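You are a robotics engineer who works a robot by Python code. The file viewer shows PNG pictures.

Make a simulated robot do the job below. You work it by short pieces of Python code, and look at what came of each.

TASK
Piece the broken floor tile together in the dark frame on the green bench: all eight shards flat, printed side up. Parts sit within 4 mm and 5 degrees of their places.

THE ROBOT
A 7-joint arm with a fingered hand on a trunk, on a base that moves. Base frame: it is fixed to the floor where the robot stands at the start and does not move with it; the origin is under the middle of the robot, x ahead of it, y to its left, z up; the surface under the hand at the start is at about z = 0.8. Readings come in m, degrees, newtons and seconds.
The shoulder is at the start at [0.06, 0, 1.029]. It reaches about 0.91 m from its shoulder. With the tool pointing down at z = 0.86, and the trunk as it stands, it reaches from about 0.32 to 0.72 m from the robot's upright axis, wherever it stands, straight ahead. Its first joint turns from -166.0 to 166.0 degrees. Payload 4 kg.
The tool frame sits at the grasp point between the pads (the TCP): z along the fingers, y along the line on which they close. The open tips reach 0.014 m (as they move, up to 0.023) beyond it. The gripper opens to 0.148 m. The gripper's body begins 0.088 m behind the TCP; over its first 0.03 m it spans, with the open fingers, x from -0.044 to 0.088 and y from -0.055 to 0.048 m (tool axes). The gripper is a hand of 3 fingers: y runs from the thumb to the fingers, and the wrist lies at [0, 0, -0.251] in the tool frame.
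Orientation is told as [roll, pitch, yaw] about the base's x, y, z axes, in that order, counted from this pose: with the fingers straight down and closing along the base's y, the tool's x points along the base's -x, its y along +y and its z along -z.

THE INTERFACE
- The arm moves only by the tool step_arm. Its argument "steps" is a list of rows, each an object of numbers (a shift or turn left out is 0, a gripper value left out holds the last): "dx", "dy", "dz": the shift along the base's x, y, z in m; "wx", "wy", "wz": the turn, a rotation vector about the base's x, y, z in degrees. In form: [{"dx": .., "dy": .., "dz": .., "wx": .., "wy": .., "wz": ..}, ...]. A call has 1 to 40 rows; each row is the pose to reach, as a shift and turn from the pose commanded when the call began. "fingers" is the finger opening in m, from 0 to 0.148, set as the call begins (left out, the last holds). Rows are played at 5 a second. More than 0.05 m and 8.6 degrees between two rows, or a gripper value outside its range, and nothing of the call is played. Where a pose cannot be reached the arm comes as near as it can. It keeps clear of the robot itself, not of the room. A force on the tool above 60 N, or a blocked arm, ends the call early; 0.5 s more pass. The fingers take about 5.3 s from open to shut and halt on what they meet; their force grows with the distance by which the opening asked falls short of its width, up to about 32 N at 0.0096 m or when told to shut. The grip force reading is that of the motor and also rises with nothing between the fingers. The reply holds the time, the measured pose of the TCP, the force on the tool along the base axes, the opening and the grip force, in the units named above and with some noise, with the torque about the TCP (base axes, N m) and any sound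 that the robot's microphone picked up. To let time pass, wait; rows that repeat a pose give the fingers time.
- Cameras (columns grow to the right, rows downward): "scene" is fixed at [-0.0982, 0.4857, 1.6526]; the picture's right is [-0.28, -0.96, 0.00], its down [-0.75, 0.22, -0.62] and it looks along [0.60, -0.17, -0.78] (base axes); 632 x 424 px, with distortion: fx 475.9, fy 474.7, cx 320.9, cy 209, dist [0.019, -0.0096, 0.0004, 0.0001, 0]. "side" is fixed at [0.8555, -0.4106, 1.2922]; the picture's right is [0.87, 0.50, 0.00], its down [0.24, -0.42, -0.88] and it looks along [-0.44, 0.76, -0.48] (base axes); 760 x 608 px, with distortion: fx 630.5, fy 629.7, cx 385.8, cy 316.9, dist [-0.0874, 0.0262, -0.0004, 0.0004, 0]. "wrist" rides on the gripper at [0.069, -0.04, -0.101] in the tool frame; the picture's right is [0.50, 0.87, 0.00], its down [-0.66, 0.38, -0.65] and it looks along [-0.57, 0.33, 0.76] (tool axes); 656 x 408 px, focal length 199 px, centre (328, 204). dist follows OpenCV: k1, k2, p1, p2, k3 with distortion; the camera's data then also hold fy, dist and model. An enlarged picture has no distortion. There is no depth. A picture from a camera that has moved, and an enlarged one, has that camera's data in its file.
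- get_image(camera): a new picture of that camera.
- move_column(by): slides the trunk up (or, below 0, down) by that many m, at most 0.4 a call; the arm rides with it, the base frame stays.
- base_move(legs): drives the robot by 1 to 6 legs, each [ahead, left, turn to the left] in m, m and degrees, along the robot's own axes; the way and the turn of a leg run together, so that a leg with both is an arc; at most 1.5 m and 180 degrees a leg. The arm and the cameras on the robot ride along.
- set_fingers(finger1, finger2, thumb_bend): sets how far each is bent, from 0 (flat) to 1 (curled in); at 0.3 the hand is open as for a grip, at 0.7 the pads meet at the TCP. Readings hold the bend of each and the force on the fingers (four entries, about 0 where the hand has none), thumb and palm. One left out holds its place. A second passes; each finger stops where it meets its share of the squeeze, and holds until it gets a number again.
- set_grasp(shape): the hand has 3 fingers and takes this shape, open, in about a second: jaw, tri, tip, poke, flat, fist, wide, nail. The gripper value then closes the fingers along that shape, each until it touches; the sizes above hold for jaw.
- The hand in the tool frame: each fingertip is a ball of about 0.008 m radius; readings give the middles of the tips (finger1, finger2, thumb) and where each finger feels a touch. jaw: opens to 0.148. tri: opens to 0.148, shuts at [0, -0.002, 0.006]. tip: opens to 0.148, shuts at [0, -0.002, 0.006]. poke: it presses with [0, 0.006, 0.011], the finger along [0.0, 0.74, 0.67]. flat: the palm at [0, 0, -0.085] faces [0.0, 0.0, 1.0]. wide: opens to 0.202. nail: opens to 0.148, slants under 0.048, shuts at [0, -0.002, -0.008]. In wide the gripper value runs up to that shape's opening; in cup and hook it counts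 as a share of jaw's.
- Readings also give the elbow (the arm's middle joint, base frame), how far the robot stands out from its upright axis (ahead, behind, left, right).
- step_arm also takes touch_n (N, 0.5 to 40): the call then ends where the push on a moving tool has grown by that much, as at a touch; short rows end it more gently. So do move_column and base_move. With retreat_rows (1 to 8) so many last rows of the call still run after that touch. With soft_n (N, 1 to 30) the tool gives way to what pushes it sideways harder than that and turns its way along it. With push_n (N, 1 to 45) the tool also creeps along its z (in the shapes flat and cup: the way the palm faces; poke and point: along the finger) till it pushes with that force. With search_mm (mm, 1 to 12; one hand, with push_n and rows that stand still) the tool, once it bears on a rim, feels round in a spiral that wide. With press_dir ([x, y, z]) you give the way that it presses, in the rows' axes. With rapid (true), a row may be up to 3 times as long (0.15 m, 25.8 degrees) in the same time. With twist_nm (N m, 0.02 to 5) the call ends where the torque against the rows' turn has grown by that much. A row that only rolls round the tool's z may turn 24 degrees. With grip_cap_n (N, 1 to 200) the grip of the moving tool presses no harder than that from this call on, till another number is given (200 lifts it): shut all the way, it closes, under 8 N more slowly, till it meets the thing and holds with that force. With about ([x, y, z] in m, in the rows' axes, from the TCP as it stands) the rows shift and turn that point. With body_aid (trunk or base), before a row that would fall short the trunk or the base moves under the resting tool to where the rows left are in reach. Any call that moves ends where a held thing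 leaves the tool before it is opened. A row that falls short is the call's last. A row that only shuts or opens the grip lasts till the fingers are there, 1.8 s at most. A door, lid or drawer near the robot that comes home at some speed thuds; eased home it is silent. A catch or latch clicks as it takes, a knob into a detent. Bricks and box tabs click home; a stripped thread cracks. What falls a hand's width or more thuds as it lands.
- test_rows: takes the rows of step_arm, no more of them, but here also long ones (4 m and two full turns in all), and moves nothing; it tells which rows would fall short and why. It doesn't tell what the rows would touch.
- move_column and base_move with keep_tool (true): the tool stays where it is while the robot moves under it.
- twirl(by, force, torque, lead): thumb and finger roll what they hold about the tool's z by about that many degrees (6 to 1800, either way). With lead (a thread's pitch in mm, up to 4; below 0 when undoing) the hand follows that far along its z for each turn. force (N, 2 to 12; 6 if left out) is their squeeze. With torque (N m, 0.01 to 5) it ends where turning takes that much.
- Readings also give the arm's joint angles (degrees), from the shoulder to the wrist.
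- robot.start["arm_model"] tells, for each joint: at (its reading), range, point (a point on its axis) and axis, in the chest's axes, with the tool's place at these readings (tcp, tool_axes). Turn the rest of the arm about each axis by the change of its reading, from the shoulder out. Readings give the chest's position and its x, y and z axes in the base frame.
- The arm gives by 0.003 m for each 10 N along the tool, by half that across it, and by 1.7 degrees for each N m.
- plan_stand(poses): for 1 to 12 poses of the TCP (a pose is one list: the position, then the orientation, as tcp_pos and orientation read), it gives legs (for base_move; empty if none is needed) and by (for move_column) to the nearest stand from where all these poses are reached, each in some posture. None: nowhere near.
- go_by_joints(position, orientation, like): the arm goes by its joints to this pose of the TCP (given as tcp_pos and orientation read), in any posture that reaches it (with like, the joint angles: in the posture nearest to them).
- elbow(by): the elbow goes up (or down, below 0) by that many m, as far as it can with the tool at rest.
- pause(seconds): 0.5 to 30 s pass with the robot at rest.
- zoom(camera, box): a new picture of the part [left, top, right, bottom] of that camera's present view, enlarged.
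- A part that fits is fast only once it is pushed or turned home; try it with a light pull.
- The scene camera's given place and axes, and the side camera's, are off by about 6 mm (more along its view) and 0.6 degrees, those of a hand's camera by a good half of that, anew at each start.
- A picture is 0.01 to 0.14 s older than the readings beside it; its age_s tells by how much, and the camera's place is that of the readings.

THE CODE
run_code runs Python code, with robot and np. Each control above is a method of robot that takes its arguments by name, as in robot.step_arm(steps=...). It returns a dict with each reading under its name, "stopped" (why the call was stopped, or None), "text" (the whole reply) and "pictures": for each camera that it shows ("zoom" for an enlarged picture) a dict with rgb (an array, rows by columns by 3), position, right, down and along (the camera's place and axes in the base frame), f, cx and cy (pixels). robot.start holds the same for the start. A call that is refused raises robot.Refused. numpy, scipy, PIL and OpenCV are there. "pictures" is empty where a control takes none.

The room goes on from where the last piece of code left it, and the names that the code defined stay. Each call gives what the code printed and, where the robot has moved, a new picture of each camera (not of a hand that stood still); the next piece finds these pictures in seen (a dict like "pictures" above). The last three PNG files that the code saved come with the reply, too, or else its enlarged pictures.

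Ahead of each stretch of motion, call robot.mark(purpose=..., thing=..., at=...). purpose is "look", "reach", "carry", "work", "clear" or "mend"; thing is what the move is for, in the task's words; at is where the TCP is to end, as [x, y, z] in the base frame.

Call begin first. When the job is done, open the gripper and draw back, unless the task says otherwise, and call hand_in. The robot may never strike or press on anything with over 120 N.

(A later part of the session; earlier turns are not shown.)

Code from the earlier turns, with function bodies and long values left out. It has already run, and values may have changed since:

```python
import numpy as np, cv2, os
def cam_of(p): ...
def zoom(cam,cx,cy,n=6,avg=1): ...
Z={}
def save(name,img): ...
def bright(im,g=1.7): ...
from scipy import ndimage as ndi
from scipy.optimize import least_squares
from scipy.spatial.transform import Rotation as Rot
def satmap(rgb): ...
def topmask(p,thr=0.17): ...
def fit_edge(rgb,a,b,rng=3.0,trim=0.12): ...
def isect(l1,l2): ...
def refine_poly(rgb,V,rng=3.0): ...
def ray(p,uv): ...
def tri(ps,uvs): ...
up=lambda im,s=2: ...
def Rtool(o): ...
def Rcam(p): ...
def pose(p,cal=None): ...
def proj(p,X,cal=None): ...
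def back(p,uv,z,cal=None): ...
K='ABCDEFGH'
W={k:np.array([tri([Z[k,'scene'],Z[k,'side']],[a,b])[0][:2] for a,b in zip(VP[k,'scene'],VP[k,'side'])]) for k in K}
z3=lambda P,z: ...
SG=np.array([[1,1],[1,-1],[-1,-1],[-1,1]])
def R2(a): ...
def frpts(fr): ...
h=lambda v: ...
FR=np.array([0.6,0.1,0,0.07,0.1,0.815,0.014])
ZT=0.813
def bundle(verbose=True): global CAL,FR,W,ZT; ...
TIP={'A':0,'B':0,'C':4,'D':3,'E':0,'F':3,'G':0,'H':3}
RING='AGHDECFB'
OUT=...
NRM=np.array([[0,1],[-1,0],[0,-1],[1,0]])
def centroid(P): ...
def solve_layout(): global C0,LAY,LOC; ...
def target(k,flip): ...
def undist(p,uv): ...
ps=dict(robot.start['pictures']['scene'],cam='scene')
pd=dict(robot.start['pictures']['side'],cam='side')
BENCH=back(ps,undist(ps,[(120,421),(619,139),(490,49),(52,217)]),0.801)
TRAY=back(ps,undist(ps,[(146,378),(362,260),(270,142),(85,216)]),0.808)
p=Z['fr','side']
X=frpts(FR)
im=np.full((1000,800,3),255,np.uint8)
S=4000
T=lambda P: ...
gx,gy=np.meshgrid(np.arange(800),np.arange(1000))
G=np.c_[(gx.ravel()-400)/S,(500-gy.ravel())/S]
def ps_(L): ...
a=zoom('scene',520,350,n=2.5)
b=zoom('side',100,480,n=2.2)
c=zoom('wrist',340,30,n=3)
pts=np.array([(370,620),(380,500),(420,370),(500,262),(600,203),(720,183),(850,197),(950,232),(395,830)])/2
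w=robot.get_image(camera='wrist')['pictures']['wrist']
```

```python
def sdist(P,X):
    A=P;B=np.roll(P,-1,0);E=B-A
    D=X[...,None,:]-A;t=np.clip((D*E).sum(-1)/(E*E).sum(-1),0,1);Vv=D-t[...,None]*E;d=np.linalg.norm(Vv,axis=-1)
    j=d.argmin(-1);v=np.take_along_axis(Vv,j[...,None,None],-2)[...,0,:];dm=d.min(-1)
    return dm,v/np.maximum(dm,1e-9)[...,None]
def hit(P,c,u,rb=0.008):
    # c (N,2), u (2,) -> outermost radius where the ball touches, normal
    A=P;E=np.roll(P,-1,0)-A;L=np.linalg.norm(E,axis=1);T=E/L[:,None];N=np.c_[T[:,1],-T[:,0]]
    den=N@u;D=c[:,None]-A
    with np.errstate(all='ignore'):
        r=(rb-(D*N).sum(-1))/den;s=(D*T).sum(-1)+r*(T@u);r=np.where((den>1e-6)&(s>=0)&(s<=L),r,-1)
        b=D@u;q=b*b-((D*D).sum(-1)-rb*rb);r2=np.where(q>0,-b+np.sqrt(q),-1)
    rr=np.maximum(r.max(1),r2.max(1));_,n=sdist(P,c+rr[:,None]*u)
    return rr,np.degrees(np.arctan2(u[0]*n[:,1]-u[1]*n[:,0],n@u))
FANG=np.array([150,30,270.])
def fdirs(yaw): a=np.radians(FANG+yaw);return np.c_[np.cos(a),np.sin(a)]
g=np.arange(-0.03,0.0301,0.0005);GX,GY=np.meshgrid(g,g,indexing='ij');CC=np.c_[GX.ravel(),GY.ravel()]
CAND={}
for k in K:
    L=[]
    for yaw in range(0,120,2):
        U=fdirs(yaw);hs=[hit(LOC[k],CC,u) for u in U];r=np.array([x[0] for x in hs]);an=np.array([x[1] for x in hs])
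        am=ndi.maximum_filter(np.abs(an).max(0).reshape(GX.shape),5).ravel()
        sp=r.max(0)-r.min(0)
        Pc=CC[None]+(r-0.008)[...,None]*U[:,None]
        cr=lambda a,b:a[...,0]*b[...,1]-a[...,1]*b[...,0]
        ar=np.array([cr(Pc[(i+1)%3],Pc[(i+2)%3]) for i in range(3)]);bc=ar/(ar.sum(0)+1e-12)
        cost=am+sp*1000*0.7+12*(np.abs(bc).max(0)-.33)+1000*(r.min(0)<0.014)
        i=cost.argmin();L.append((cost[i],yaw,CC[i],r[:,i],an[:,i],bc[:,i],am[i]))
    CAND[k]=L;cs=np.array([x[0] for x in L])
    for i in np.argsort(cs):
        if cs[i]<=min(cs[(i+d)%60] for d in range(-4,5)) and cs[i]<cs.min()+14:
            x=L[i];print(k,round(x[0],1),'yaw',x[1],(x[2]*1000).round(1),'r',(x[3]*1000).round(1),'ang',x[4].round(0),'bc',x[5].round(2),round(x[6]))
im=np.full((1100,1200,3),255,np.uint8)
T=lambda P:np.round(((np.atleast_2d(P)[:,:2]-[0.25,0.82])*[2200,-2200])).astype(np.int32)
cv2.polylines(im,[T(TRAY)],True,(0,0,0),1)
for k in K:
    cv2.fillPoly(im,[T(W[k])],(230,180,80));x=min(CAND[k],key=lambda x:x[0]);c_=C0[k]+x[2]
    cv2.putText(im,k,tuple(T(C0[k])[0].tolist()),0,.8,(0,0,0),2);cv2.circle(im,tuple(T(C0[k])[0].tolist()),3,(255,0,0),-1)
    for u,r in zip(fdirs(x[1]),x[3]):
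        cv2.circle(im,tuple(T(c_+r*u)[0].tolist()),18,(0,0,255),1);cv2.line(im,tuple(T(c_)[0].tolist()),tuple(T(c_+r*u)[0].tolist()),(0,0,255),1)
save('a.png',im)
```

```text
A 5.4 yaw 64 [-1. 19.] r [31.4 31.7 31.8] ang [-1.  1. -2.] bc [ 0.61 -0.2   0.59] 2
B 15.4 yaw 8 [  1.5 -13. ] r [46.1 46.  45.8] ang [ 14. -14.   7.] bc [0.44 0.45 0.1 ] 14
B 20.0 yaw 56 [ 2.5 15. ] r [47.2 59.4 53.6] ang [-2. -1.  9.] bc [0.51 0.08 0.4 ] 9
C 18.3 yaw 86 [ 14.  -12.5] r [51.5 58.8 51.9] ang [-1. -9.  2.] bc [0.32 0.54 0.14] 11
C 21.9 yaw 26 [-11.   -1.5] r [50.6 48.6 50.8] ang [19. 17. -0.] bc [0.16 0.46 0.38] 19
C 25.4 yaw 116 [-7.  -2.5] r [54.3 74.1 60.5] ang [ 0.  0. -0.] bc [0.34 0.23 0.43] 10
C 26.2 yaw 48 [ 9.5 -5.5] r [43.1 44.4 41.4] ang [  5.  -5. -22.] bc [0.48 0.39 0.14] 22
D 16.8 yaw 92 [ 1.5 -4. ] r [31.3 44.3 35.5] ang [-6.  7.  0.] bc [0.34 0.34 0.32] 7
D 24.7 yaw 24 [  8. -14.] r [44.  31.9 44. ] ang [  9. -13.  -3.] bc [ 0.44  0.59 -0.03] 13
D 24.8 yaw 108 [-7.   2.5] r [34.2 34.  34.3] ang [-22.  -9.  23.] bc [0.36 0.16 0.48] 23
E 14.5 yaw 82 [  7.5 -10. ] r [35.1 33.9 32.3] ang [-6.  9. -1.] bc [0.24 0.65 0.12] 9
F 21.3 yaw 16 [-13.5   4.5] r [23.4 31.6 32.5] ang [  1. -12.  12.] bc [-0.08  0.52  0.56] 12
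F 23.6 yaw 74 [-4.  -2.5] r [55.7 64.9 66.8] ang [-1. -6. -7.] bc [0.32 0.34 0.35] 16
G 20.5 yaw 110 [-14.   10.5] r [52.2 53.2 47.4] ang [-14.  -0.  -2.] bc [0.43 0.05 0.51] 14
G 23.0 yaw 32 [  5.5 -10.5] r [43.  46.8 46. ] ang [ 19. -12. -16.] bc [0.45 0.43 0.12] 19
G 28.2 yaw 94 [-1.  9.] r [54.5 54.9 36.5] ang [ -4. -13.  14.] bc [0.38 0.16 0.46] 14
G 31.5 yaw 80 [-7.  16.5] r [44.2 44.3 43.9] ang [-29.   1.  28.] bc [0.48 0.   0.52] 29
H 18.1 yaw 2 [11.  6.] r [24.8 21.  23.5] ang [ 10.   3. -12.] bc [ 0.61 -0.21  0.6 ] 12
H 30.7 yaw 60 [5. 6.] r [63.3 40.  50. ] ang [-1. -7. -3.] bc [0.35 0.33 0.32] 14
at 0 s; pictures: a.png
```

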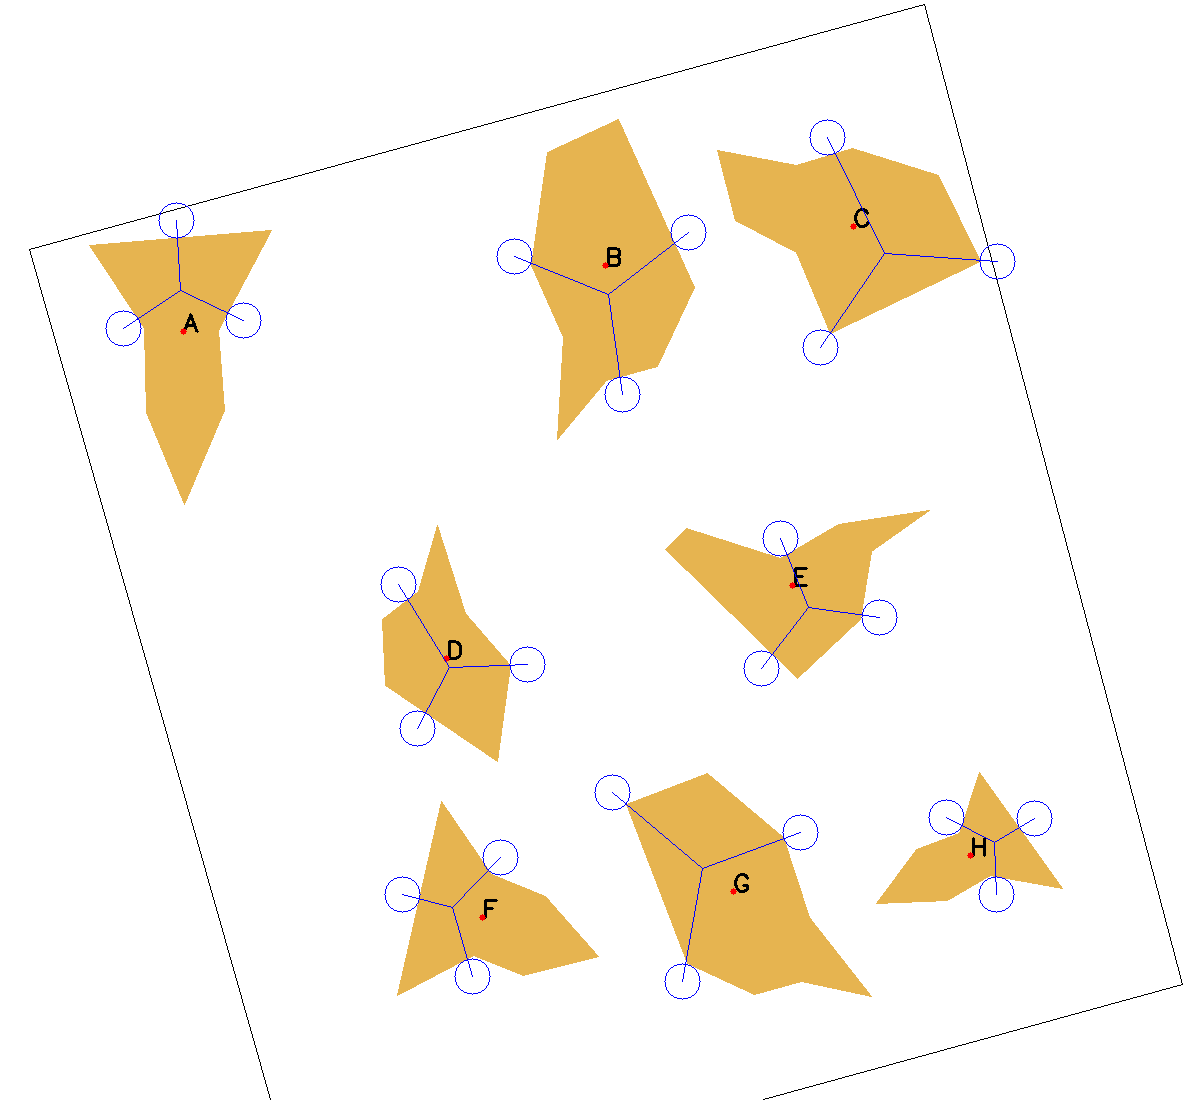

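```python
def ortho(p,c,z,size=0.08,px=500,gain=1.7):
    g=(np.arange(px)+.5)/px*size-size/2;X,Y=np.meshgrid(c[0]+g,c[1]-g)
    uv=proj(p,np.c_[X.ravel(),Y.ravel(),np.full(X.size,z)]).reshape(px,px,2).astype(np.float32)
    return cv2.remap(bright(p['rgb'],gain),uv[...,0],uv[...,1],cv2.INTER_CUBIC)
save('b.png',np.vstack([np.hstack([ortho(Z['H',c],(0.765,0.39),z,gain=1.4) for z in (0.808,0.811)]) for c in ('scene','side')]))
q=zoom('scene',140,345,avg=2);save('c.png',ortho(q,(0.33,0.70),0.810,0.16,800))
def convex_pts(P):
    e=np.roll(P,-1,0)-P;f=np.roll(e,1,0);return P[f[:,0]*e[:,1]-f[:,1]*e[:,0]>0]
cr=lambda a,b:a[...,0]*b[...,1]-a[...,1]*b[...,0]
def search(k,wsp=0.6,ws=5):
    L=[];CV=convex_pts(LOC[k])
    for yaw in range(0,120,2):
        U=fdirs(yaw);hs=[hit(LOC[k],CC,u) for u in U];r=np.array([x[0] for x in hs]);an=np.array([x[1] for x in hs])
        am=ndi.maximum_filter(np.abs(an).max(0).reshape(GX.shape),ws).ravel()
        sp=r.max(0)-r.min(0);B=CC[None]+r[...,None]*U[:,None]
        dv=np.linalg.norm(B[:,:,None]-CV,axis=-1).min(-1).min(0);dv=np.sqrt(np.maximum(dv**2-.008**2,0))
        Pc=B-0.008*U[:,None]
        ar=np.array([cr(Pc[(i+1)%3],Pc[(i+2)%3]) for i in range(3)]);bc=ar/(ar.sum(0)+1e-12)
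        cost=am+sp*1000*wsp+12*(np.abs(bc).max(0)-.33)+1000*(r.min(0)<0.014)+1000*(dv<0.005)
        i=cost.argmin();L.append((cost[i],yaw,CC[i],r[:,i],an[:,i],bc[:,i],am[i]))
    cs=np.array([x[0] for x in L]);o=[]
    for i in np.argsort(cs):
        if cs[i]<=min(cs[(i+d)%60] for d in range(-4,5)) and cs[i]<cs.min()+14:
            x=L[i];o.append(x);print(k,round(x[0],1),'yaw',x[1],(x[2]*1000).round(1),'r',(x[3]*1000).round(1),'ang',x[4].round(0),'bc',x[5].round(2),round(x[6]))
    return o
for k in K: CAND[k]=search(k)
im=np.full((1100,1200,3),255,np.uint8)
cv2.polylines(im,[T(TRAY)],True,(0,0,0),1)
for k in K:
    cv2.fillPoly(im,[T(W[k])],(230,180,80))
    cv2.putText(im,k,tuple(T(C0[k])[0].tolist()),0,.8,(0,0,0),2);cv2.circle(im,tuple(T(C0[k])[0].tolist()),3,(255,0,0),-1)
    for x,col in zip(CAND[k],[(0,0,255),(0,160,0)]):
      c_=C0[k]+x[2]
      for u,r in zip(fdirs(x[1]),x[3]):
        cv2.circle(im,tuple(T(c_+r*u)[0].tolist()),18,col,1);cv2.line(im,tuple(T(c_)[0].tolist()),tuple(T(c_+r*u)[0].tolist()),col,1)
save('a.png',im)
```

```text
A 5.4 yaw 64 [-1. 19.] r [31.4 31.7 31.8] ang [-1.  1. -2.] bc [ 0.61 -0.2   0.59] 2
B 16.8 yaw 8 [  2. -11.] r [46.3 44.7 47.6] ang [ 14. -14.   7.] bc [0.43 0.44 0.13] 14
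C 25.2 yaw 22 [-12.   -1.5] r [50.9 50.1 51.3] ang [23. 21.  4.] bc [0.15 0.47 0.38] 23
C 25.7 yaw 46 [11.5 -6.5] r [44.7 44.7 38.9] ang [  7.  -3. -20.] bc [0.5  0.39 0.11] 20
C 36.6 yaw 84 [10.5 -2. ] r [52.9 47.3 52.4] ang [-31.  -7.  32.] bc [0.38 0.46 0.16] 32
D 22.7 yaw 90 [-2.5 -9.5] r [24.3 46.3 38.7] ang [-4.  9. -8.] bc [0.23 0.38 0.38] 9
D 27.9 yaw 108 [-2.5  2.5] r [37.  36.9 30.6] ang [-22.  -9.  23.] bc [0.35 0.22 0.43] 23
E 15.1 yaw 84 [ 8. -8.] r [37.  32.3 32.1] ang [-8.  7. -3.] bc [0.25 0.64 0.11] 8
F 20.4 yaw 16 [-13.5   4.5] r [23.4 31.6 32.5] ang [  1. -12.  12.] bc [-0.08  0.52  0.56] 12
G 24.3 yaw 34 [  3. -10.] r [40.3 48.5 47.7] ang [ 17. -14. -18.] bc [0.43 0.43 0.14] 18
G 30.7 yaw 94 [5. 8.] r [56.1 58.  30.9] ang [  2. -13.  14.] bc [0.4  0.21 0.4 ] 14
G 31.5 yaw 80 [-7.  16.5] r [44.2 44.3 43.9] ang [-29.   1.  28.] bc [0.48 0.   0.52] 29
H 17.8 yaw 2 [11.  6.] r [24.8 21.  23.5] ang [ 10.   3. -12.] bc [ 0.61 -0.21  0.6 ] 12
at 0 s; pictures: b.png, c.png, a.png
```

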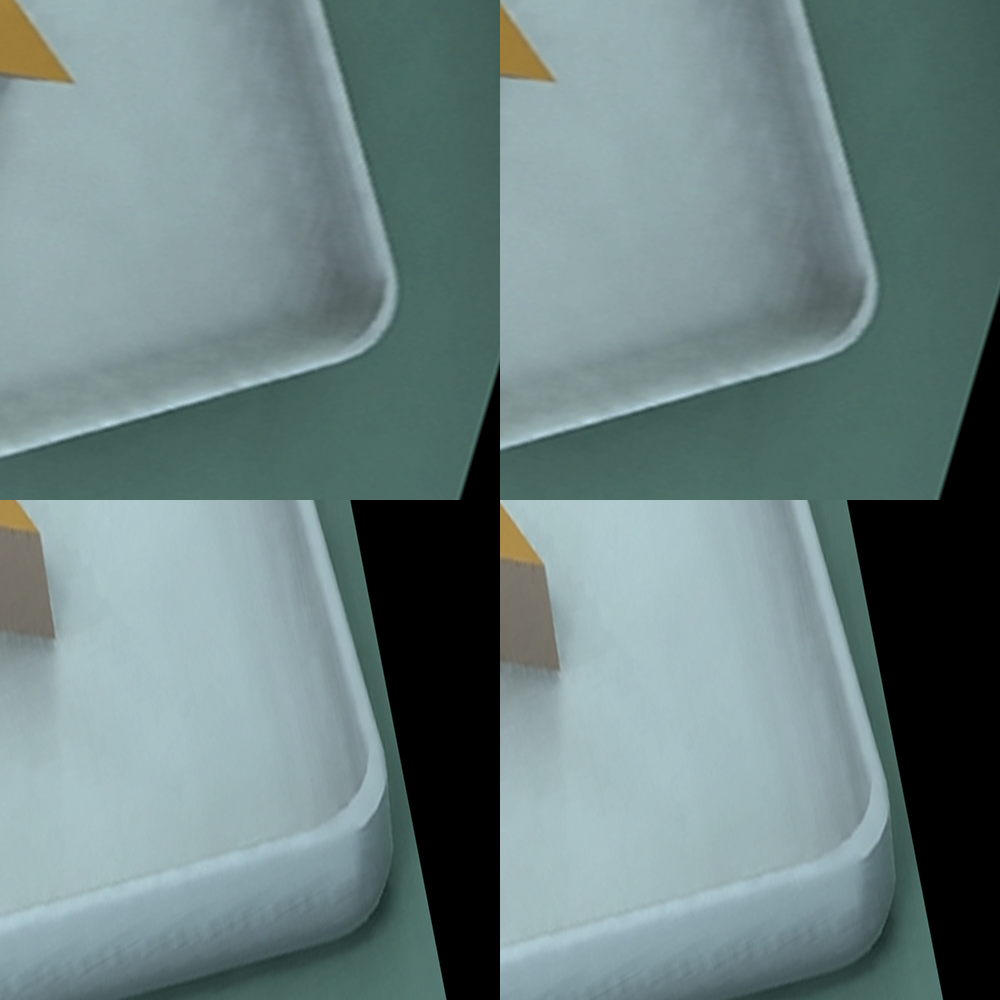

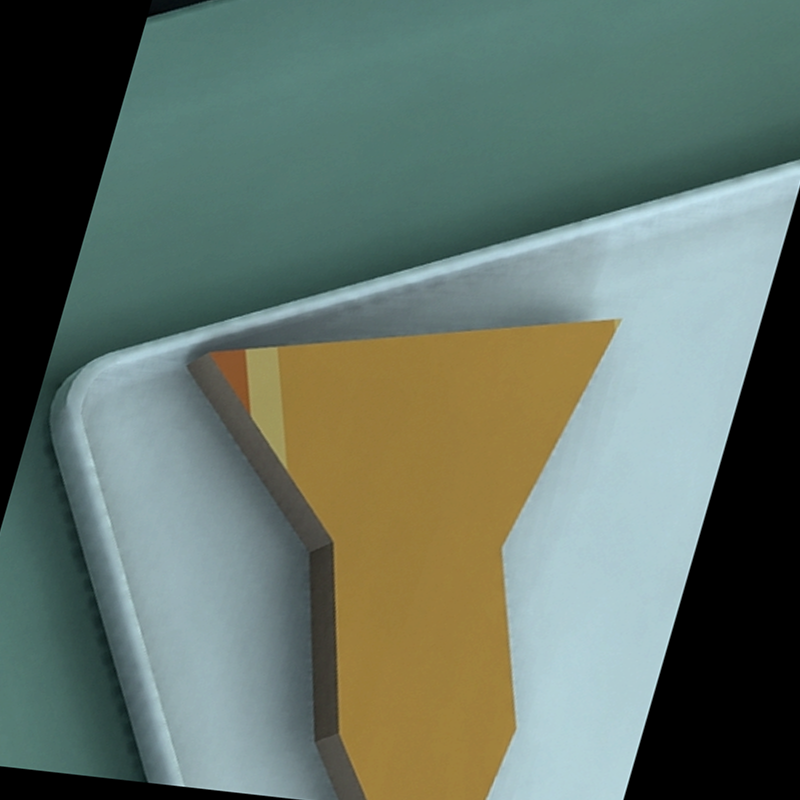

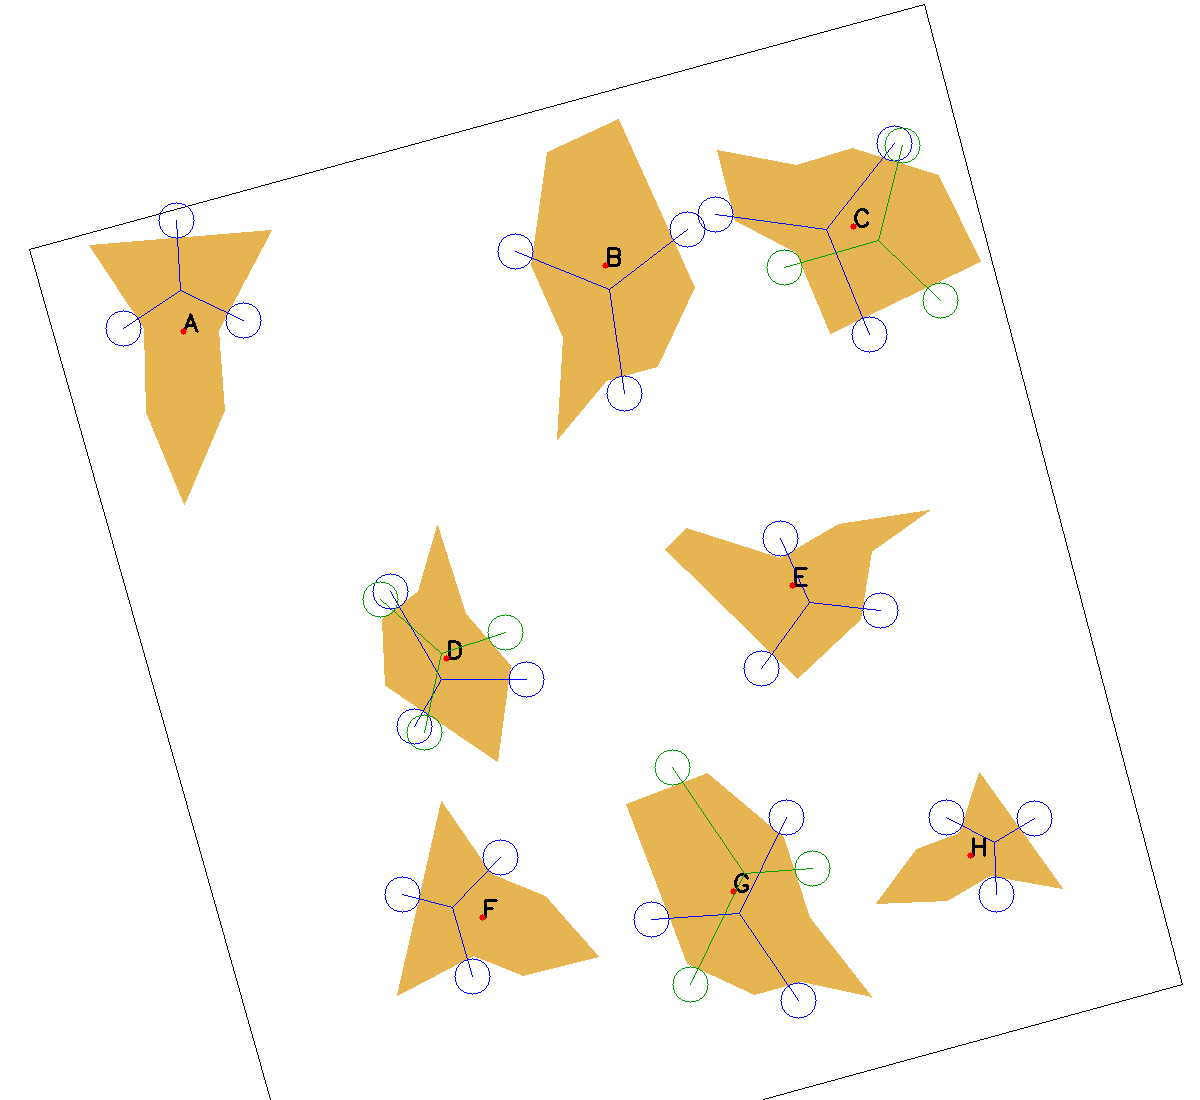

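```python
UV=np.array([[.962,.272],[-.272,.962]])
pw0=dict(w,cam='wrist')
print('door foot',back(pw0,np.array([(915,112),(965,0),(895,140),(872,190)])/2,0)[:,:2]@UV.T)
print('door foot side',back(b,[(240,238),(530,275)],0)[:,:2]@UV.T)
def plane(p,uv):
    d=ray(p,uv);n=np.cross(d[0],d[1]);n/=np.linalg.norm(n);return n,n@p['position']
n1,d1=plane(pd,undist(pd,[(80,262),(31,0)]));n2,d2=plane(ps,undist(ps,[(632,398),(600,421)]))
for z in (0.85,1.0,1.3,1.6): print(np.linalg.solve([n1,n2,[0,0,1]],[d1,d2,z]))
hz=zoom('side',120,120,n=2.5);save('a.png',bright(hz['rgb'],2.5))
hz2=zoom('side',300,120,n=2.5);save('b.png',bright(hz2['rgb'],3))
hz3=zoom('wrist',560,60,n=3);save('c.png',bright(hz3['rgb'],3))
AM=robot.start['arm_model']
def fk(q):
    Tm=np.eye(4)
    for i in range(7):
        R=Rot.from_rotvec(np.array(AM['axis'][i])/np.linalg.norm(AM['axis'][i])*np.radians(q[i]-AM['at'][i])).as_matrix();p=np.array(AM['point'][i]);M=np.eye(4);M[:3,:3]=R;M[:3,3]=p-R@p;Tm=Tm@M
    return Tm[:3,:3]@AM['tcp']+Tm[:3,3],Tm[:3,:3]@np.array(AM['tool_axes']).T
for j4 in (2,10,20,30,40,50):
    q=list(AM['at']);q[3]=j4;p,R=fk(q);print(j4,np.linalg.norm(p-0.251*R[:,2]-[0.06,0,0]))
```

```text
door foot [[0.24214197 0.69821425]
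 [0.04911075 0.67456885]
 [0.30439387 0.68678954]
 [0.41988754 0.69767522]]
door foot side [[-0.53627537  0.63464201]
 [-0.08136831  0.66747375]]
[-0.05226199  0.15422742  0.85      ]
[-0.04759539  0.15753374  1.        ]
[-0.03826219  0.1641464   1.3       ]
[-0.02892899  0.17075905  1.6       ]
2 0.6612762303564623
10 0.6639819633354371
20 0.6628168959946866
30 0.6566094302213417
40 0.6454068672433658
50 0.6292945770378586
at 0 s; pictures: a.png, b.png, c.png
```

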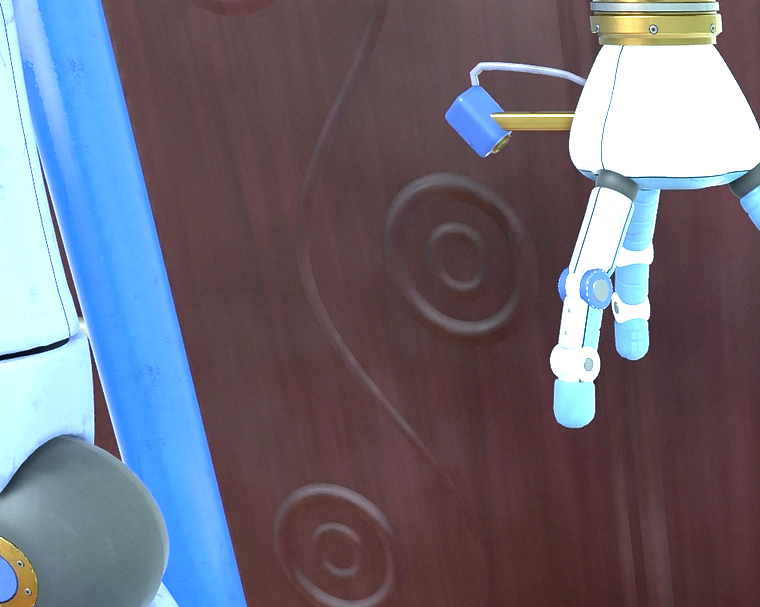

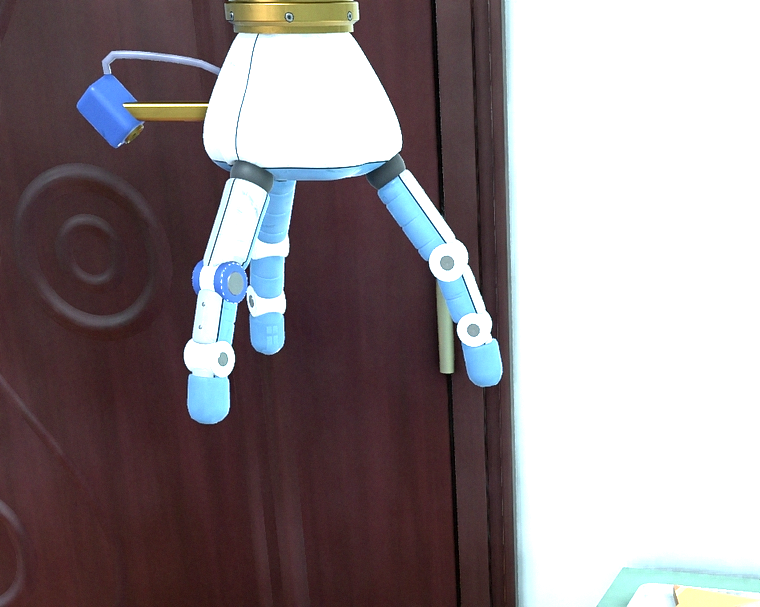

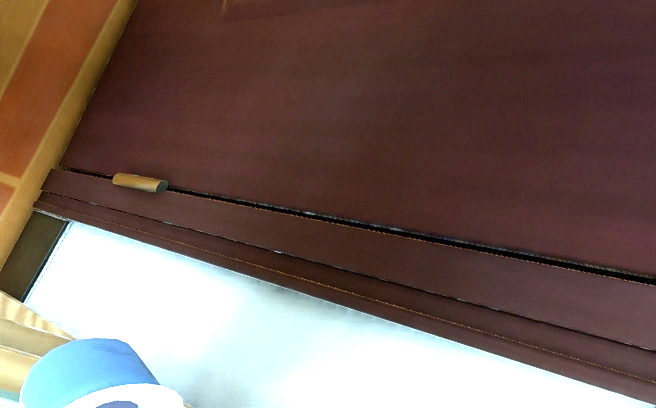

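```python
LOG=[]
def show(r,keys=('t','stopped','tcp_pos','orientation','contact_force','finger_gap','gripper_force','bend','finger forces','fingertips','joint angles')):
    print({k:(np.round(r[k],4).tolist() if k!='stopped' else r[k]) for k in keys if k in r})
def wcam():
    p=robot.get_image(camera='wrist')['pictures']['wrist'];p['cam']='wrist';return p
def rec(r):
    global last
    last=r;p=wcam();LOG.append(({k:v for k,v in r.items() if k!='pictures'},cam_of(p)));return r
robot.mark(purpose='reach',thing='first shard on the tray',at=[0.586,0.405,0.83])
r=rec(robot.base_move(legs=[[0.065,0.20,24]],keep_tool=True));print(r['text'])
x,y,hd=r['robot x, y, heading'];d=R2(np.radians(hd)).T@(np.array([0.0373,0.3274])-[x,y]);print(d)
if r['stopped'] is None and abs(hd-24)<4:
    r=rec(robot.base_move(legs=[[float(d[0]),float(d[1]),0]],keep_tool=True));print(r['text'])
for l in LOG: print(l[1])
```

```text
t: 4.8
tcp_pos: [0.3474, 0.1859, 1.1185]
orientation: [0.0, -0.2, 0.2]
contact_force: [0.7, 0.7, -0.6]
wrist_torque: [-0.02, -0.03, -0.01]
finger_gap: 0.148
gripper_force: 0.1
shape: jaw
bend: [0.3, 0.3, 0.3]
finger forces: [0.1, 0.0, 0.0, 0.0, 0.1, 0.0]
fingertips: [[0.071, 0.041, 0.0065], [-0.0714, 0.041, 0.0061], [-0.0007, -0.0831, 0.0061]]
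joint angles: [-5.3, -17.8, -29.1, 110.3, -8.6, 85.2, -88.1]
elbow: [0.0211, 0.1788, 1.3567]
trunk travel left (down, up): [-0.464, 0.126]
robot x, y, heading: [0.0226, 0.2047, 24.0]
stands out: [0.381, 0.33, 0.341, 0.299]
chest position: [0.0225, 0.2067, 1.0289]
chest axes: [[0.9142, 0.4052, 0.0001], [-0.4052, 0.9142, 0.0001], [0.0, -0.0001, 1.0]]
[0.0633357 0.106113 ]
t: 8.1
tcp_pos: [0.3482, 0.185, 1.1177]
orientation: [0.0, -0.2, 0.2]
contact_force: [0.6, -0.3, 0.5]
wrist_torque: [0.0, -0.01, 0.0]
finger_gap: 0.148
gripper_force: 0.0
shape: jaw
bend: [0.3, 0.3, 0.3]
finger forces: [0.0, 0.1, 0.0, 0.0, 0.0, 0.0]
fingertips: [[0.071, 0.041, 0.0065], [-0.0714, 0.041, 0.0061], [-0.0007, -0.0831, 0.0061]]
joint angles: [-1.5, -15.6, -46.9, 105.6, -11.3, 85.1, -109.6]
elbow: [0.0417, 0.2977, 1.3607]
trunk travel left (down, up): [-0.464, 0.126]
robot x, y, heading: [0.0348, 0.3284, 23.8]
stands out: [0.318, 0.35, 0.342, 0.344]
chest position: [0.0364, 0.3281, 1.0291]
chest axes: [[0.9143, 0.4051, 0.0], [-0.4051, 0.9143, -0.0002], [-0.0001, 0.0002, 1.0]]
{'position': array([0.2802, 0.1446, 1.2189]), 'right': array([-0.5021,  0.8648, -0.0022]), 'down': array([0.6527, 0.3807, 0.655 ]), 'along': array([ 0.5673,  0.3275, -0.7556]), 'f': 198.7, 'cx': 328.0, 'cy': 204.0, 'age_s': 0.041, 'cam': 'wrist'}
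{'position': array([0.2788, 0.1433, 1.2192]), 'right': array([-0.4999,  0.8661, -0.0024]), 'down': array([0.6521, 0.3782, 0.657 ]), 'along': array([ 0.57  ,  0.3269, -0.7539]), 'f': 198.7, 'cx': 328.0, 'cy': 204.0, 'age_s': 0.022, 'cam': 'wrist'}
at 8 s; pictures: scene, wrist, side
```

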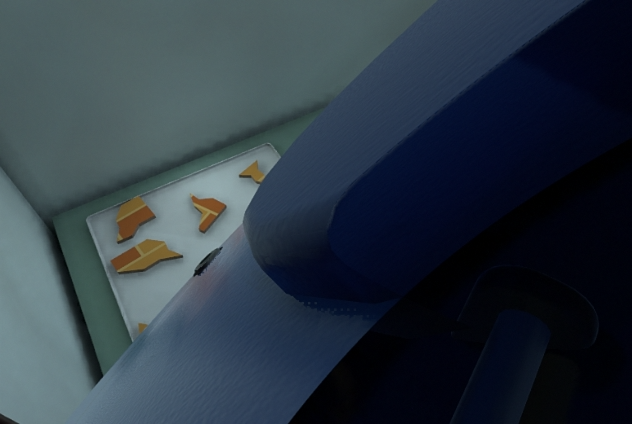

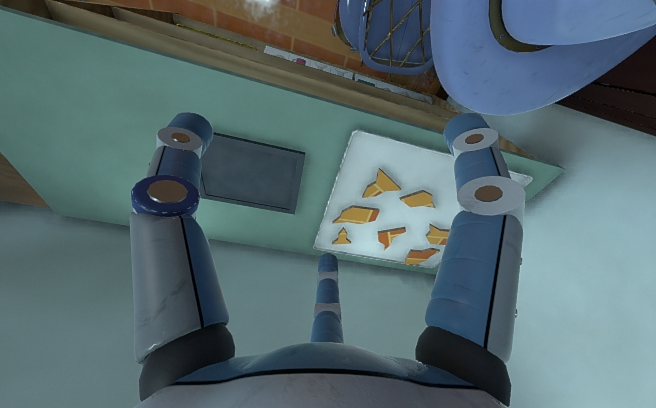

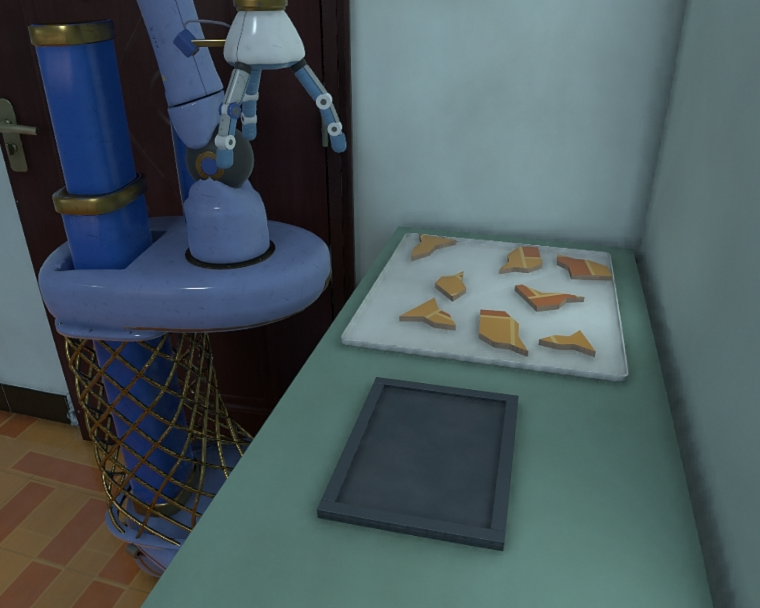

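```python
from scipy.interpolate import PchipInterpolator
from scipy.spatial.transform import Slerp
CMD={'p':np.array([0.3480,0.1846,1.1180]),'R':Rot.from_euler('xyz',[0,-0.2,0.1],degrees=True)}
CMD['o']=np.array([0,-0.2,0.1])
def mkrows(wps,vmax=0.04,wmax=8.0,rnd=0.03,minrows=2,acc=0.012):
    # wps: list of (pos, [roll,pitch,yaw]); corners are rounded, speed eased
    Q=np.array([np.r_[CMD['p'],CMD['o']]]+[np.r_[p,o] for p,o in wps],float)
    sc=np.r_[1,1,1,[vmax/wmax]*3];pts=[Q[0]]
    for i in range(1,len(Q)-1):
        l0=np.linalg.norm((Q[i]-Q[i-1])*sc);l1=np.linalg.norm((Q[i+1]-Q[i])*sc)
        a=Q[i]+(Q[i-1]-Q[i])*min(.5,rnd/l0);b=Q[i]+(Q[i+1]-Q[i])*min(.5,rnd/l1)
        pts+=[(1-t)**2*a+2*t*(1-t)*Q[i]+t*t*b for t in np.linspace(0,1,12)]
    pts=np.array(pts+[Q[-1]]);d=np.diff(pts,axis=0)*sc
    s=np.r_[0,np.cumsum(np.maximum(np.linalg.norm(d[:,:3],axis=1),np.linalg.norm(d[:,3:],axis=1))+1e-9)]
    n=minrows
    while True:
        i=np.arange(n);v=np.minimum(vmax,acc*(np.minimum(i,n-1-i)+.5))
        if v.sum()>=s[-1]: break
        n+=1
    ss=np.cumsum(v)/v.sum()*s[-1];P=np.array([np.interp(ss,s,pts[:,j]) for j in range(6)]).T
    Rc=Rot.from_euler('xyz',CMD['o'],degrees=True);rows=[]
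    for q in P:
        w=(Rot.from_euler('xyz',q[3:],degrees=True)*Rc.inv()).as_rotvec(degrees=True)
        rows.append(dict(zip(('dx','dy','dz','wx','wy','wz'),[float(v) for v in np.r_[q[:3]-CMD['p'],w]])))
    return rows,P[-1]
def go(wps,quiet=False,vmax=0.04,wmax=8.0,rnd=0.03,minrows=2,acc=0.012,**kw):
    rows,e=mkrows(wps,vmax,wmax,rnd,minrows,acc)
    r=rec(robot.step_arm(steps=rows,**kw))
    if r['stopped'] is None: CMD['p'],CMD['o']=e[:3].copy(),e[3:].copy()
    else:
        o=np.array(r['orientation'],float);o[2]+=360*round((e[5]-o[2])/360);CMD['p'],CMD['o']=np.array(r['tcp_pos'],float),o;print('STOPPED',r['text'])
    LOG[-1][0]['cmd']=np.r_[CMD['p'],CMD['o']]
    if not quiet: show(r)
    return r
GR={'G':(34,[.003,-.010]),'B':(8,[.002,-.011]),'C':(22,[-.012,-.0015]),'E':(-36,[.008,-.008]),'D':(-12,[-.0025,.0025]),'A':(-56,[-.001,.019]),'F':(16,[-.0135,.0045]),'H':(-118,[.011,.006])}
def gpos(k,z): return np.r_[C0[k]+GR[k][1],z]
for nm,wp in (('G',[(gpos('G',.9),[0,0,34]),(gpos('G',.83),[0,0,34])]),('C',[(gpos('C',.87),[0,0,22]),(gpos('C',.83),[0,0,22])]),('Ct',[([.657,.05,.87],[0,0,13]),([.657,.05,.83],[0,0,13])])):
    print(nm,robot.test_rows(steps=mkrows(wp)[0])['text'])
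WV=[]
def wshots(L,avg=1): return [zoom('wrist',x,y,n=n,avg=avg) for x,y,n in L]
WV.append(wshots([(385,215,4),(250,175,4)],2))
robot.mark(purpose='reach',thing='shard G',at=gpos('G',.83).tolist())
r=go([(gpos('G',.90),[0,0,34])],fingers=0.098)
print(LOG[-1][1],CMD)
```

```text
G every row is in reach
fingertips at the last pose, as now bent (base frame): [[0.504, 0.399, 0.825], [0.622, 0.479, 0.825], [0.632, 0.337, 0.825]]
C every row is in reach
fingertips at the last pose, as now bent (base frame): [[0.544, 0.727, 0.825], [0.676, 0.78, 0.825], [0.656, 0.64, 0.825]]
Ct every row is in reach
fingertips at the last pose, as now bent (base frame): [[0.579, 0.074, 0.825], [0.717, 0.106, 0.825], [0.675, -0.03, 0.825]]
{'t': 11.2, 'stopped': None, 'tcp_pos': [0.5861, 0.4064, 0.9016], 'orientation': [-0.2, -0.1, 33.9], 'contact_force': [0.0, -0.7, -0.5], 'finger_gap': 0.0979, 'gripper_force': 0.1, 'bend': [0.43, 0.43, 0.44], 'finger forces': [0.0, 0.0, 0.0, 0.1, 0.0, 0.0], 'fingertips': [[0.0496, 0.029, 0.0056], [-0.0494, 0.0288, 0.0058], [0.0008, -0.0561, 0.0063]], 'joint angles': [-4.9, 34.9, -32.0, 91.8, 20.5, 59.0, -133.0]}
{'position': array([0.5529, 0.3326, 1.002 ]), 'right': array([-0.8973,  0.4414, -0.0044]), 'down': array([0.3318, 0.6812, 0.6526]), 'along': array([ 0.2911,  0.5841, -0.7577]), 'f': 198.7, 'cx': 328.0, 'cy': 204.0, 'age_s': 0.034, 'cam': 'wrist'} {'p': array([0.5861023 , 0.40517994, 0.9       ]), 'R': Rotation.from_matrix(array([[ 9.99992385e-01, -1.74532837e-03, -3.49064610e-03],
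                            [ 1.74531773e-03,  9.99998477e-01, -6.09233293e-06],
                            [ 3.49065142e-03,  0.00000000e+00,  9.99993908e-01]])), 'o': array([ 0.,  0., 34.])}
at 11 s; pictures: scene, wrist, side, 084_zoom.png, 085_zoom.png, 086_zoom.png
```

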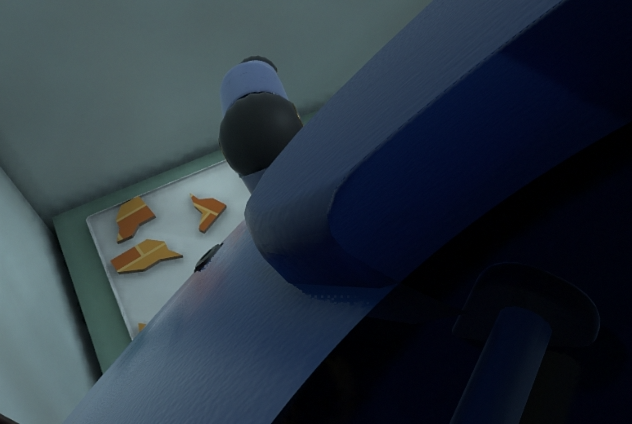

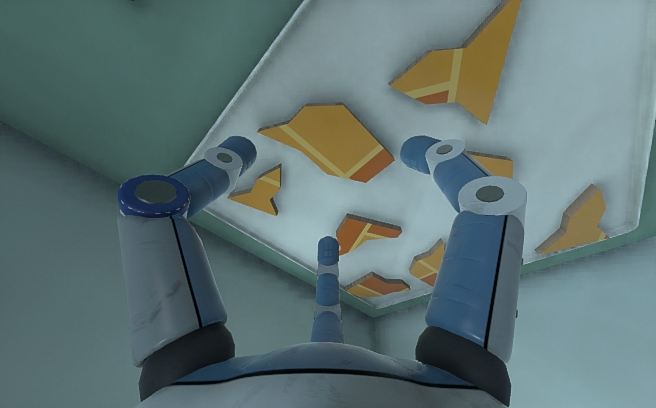

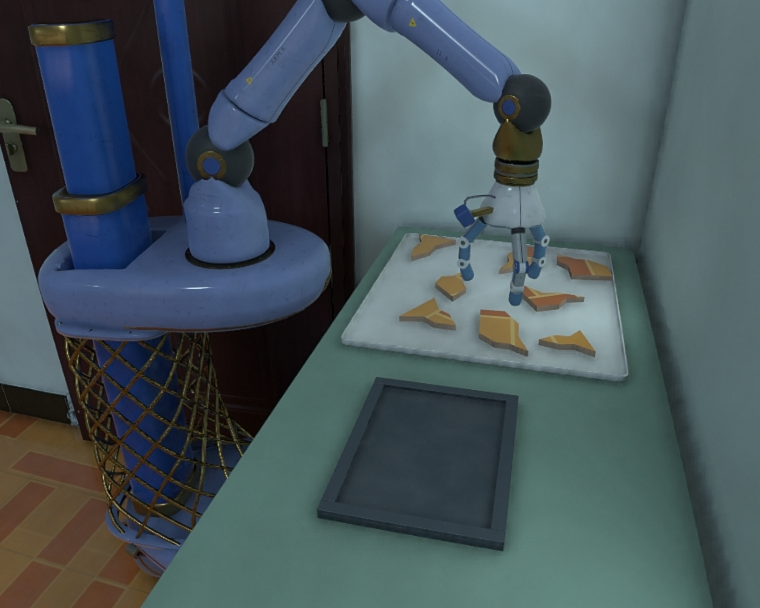

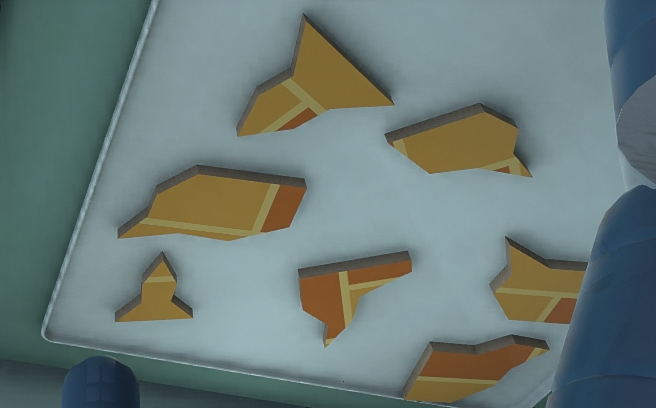

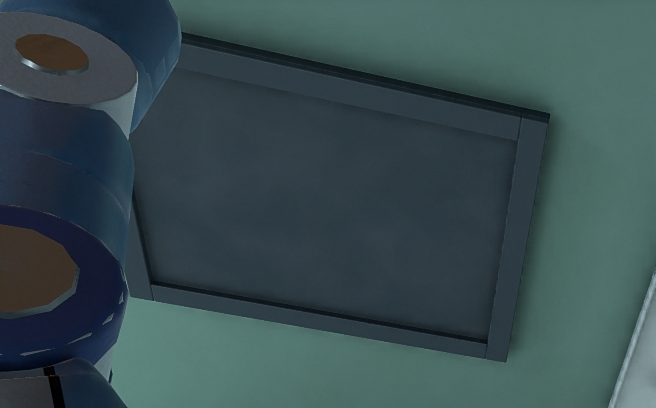

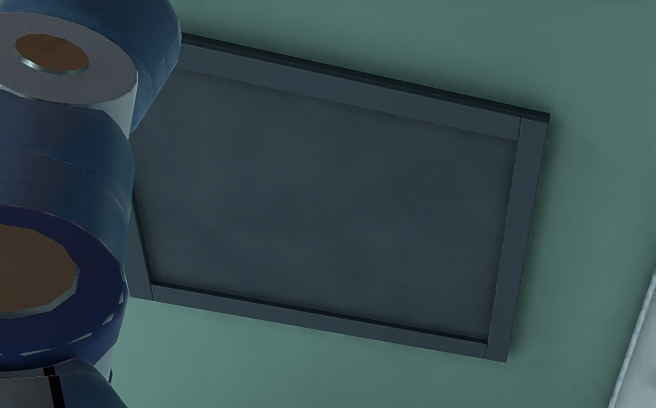

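```python
WV.append(wshots([(325,145,3),(455,65,3),(380,260,3),(570,220,4),(255,190,5)],2))
TP=wshots([(420,153,6),(328,250,6),(238,152,6)],2)
SH=zoom('side',503,262,n=6,avg=2)
def overlay(p,polys=(),pts=(),gain=1.6,s=1,col=(255,0,0)):
    im=bright(p['rgb'],gain); im=up(im,s) if s!=1 else im.copy()
    for P in polys: cv2.polylines(im,[np.round(((proj(p,P)+.5)*s-.5)*16).astype(np.int32)],True,col,1,cv2.LINE_AA,4)
    for q in pts: cv2.circle(im,tuple(np.round((np.array(q)+.5)*s-.5).astype(int).tolist()),1,(0,255,0),-1)
    return im
def ballring(p,X,r=0.008):
    t,_=pose(p);d=X-t;D=np.linalg.norm(d);d/=D;e1=np.cross(d,[0.1,0.2,1]);e1/=np.linalg.norm(e1);e2=np.cross(d,e1);a=np.linspace(0,2*np.pi,40)[:,None]
    return X-d*r*r/D+r*np.sqrt(1-(r/D)**2)*(np.cos(a)*e1+np.sin(a)*e2)
for l in [(robot.start,robot.start['pictures']['wrist'])]+LOG:
    Rt=Rtool(l[0]['orientation']);print((Rt.T@(l[1]['position']-l[0]['tcp_pos'])).round(4),(Rt.T@Rcam(l[1])).T.round(4).tolist())
print([wcam()['position'] for _ in range(3)])
tw=np.array(last['tcp_pos'])+np.array(last['fingertips'])@Rtool(last['orientation']).T
save('a.png',overlay(SH,[ballring(SH,x) for x in tw],s=2))
save('b.png',np.vstack([overlay(p,[ballring(p,x) for x in tw],gain=2.2) for p in TP]))
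save('c.png',np.vstack([overlay(p,[z3(W[k],ZT) for k in K]) for p in WV[-1][:3]]))
```

```text
[ 0.0687 -0.0414 -0.1013] [[0.5004, 0.8658, -0.0007], [-0.6557, 0.3785, -0.6533], [-0.5653, 0.3274, 0.7571]]
[ 0.067  -0.0411 -0.1006] [[0.4991, 0.8665, 0.0005], [-0.6563, 0.3784, -0.6527], [-0.5658, 0.3255, 0.7576]]
[ 0.0692 -0.0415 -0.1017] [[0.4969, 0.8678, 0.0007], [-0.6557, 0.3759, -0.6547], [-0.5685, 0.3249, 0.7558]]
[ 0.0685 -0.0431 -0.1004] [[0.4986, 0.8668, 0.0006], [-0.6565, 0.378, -0.6528], [-0.5661, 0.3251, 0.7576]]
[array([0.5529, 0.3326, 1.002 ]), array([0.5529, 0.3326, 1.002 ]), array([0.5529, 0.3326, 1.002 ])]
at 11 s; pictures: a.png, b.png, c.png
```

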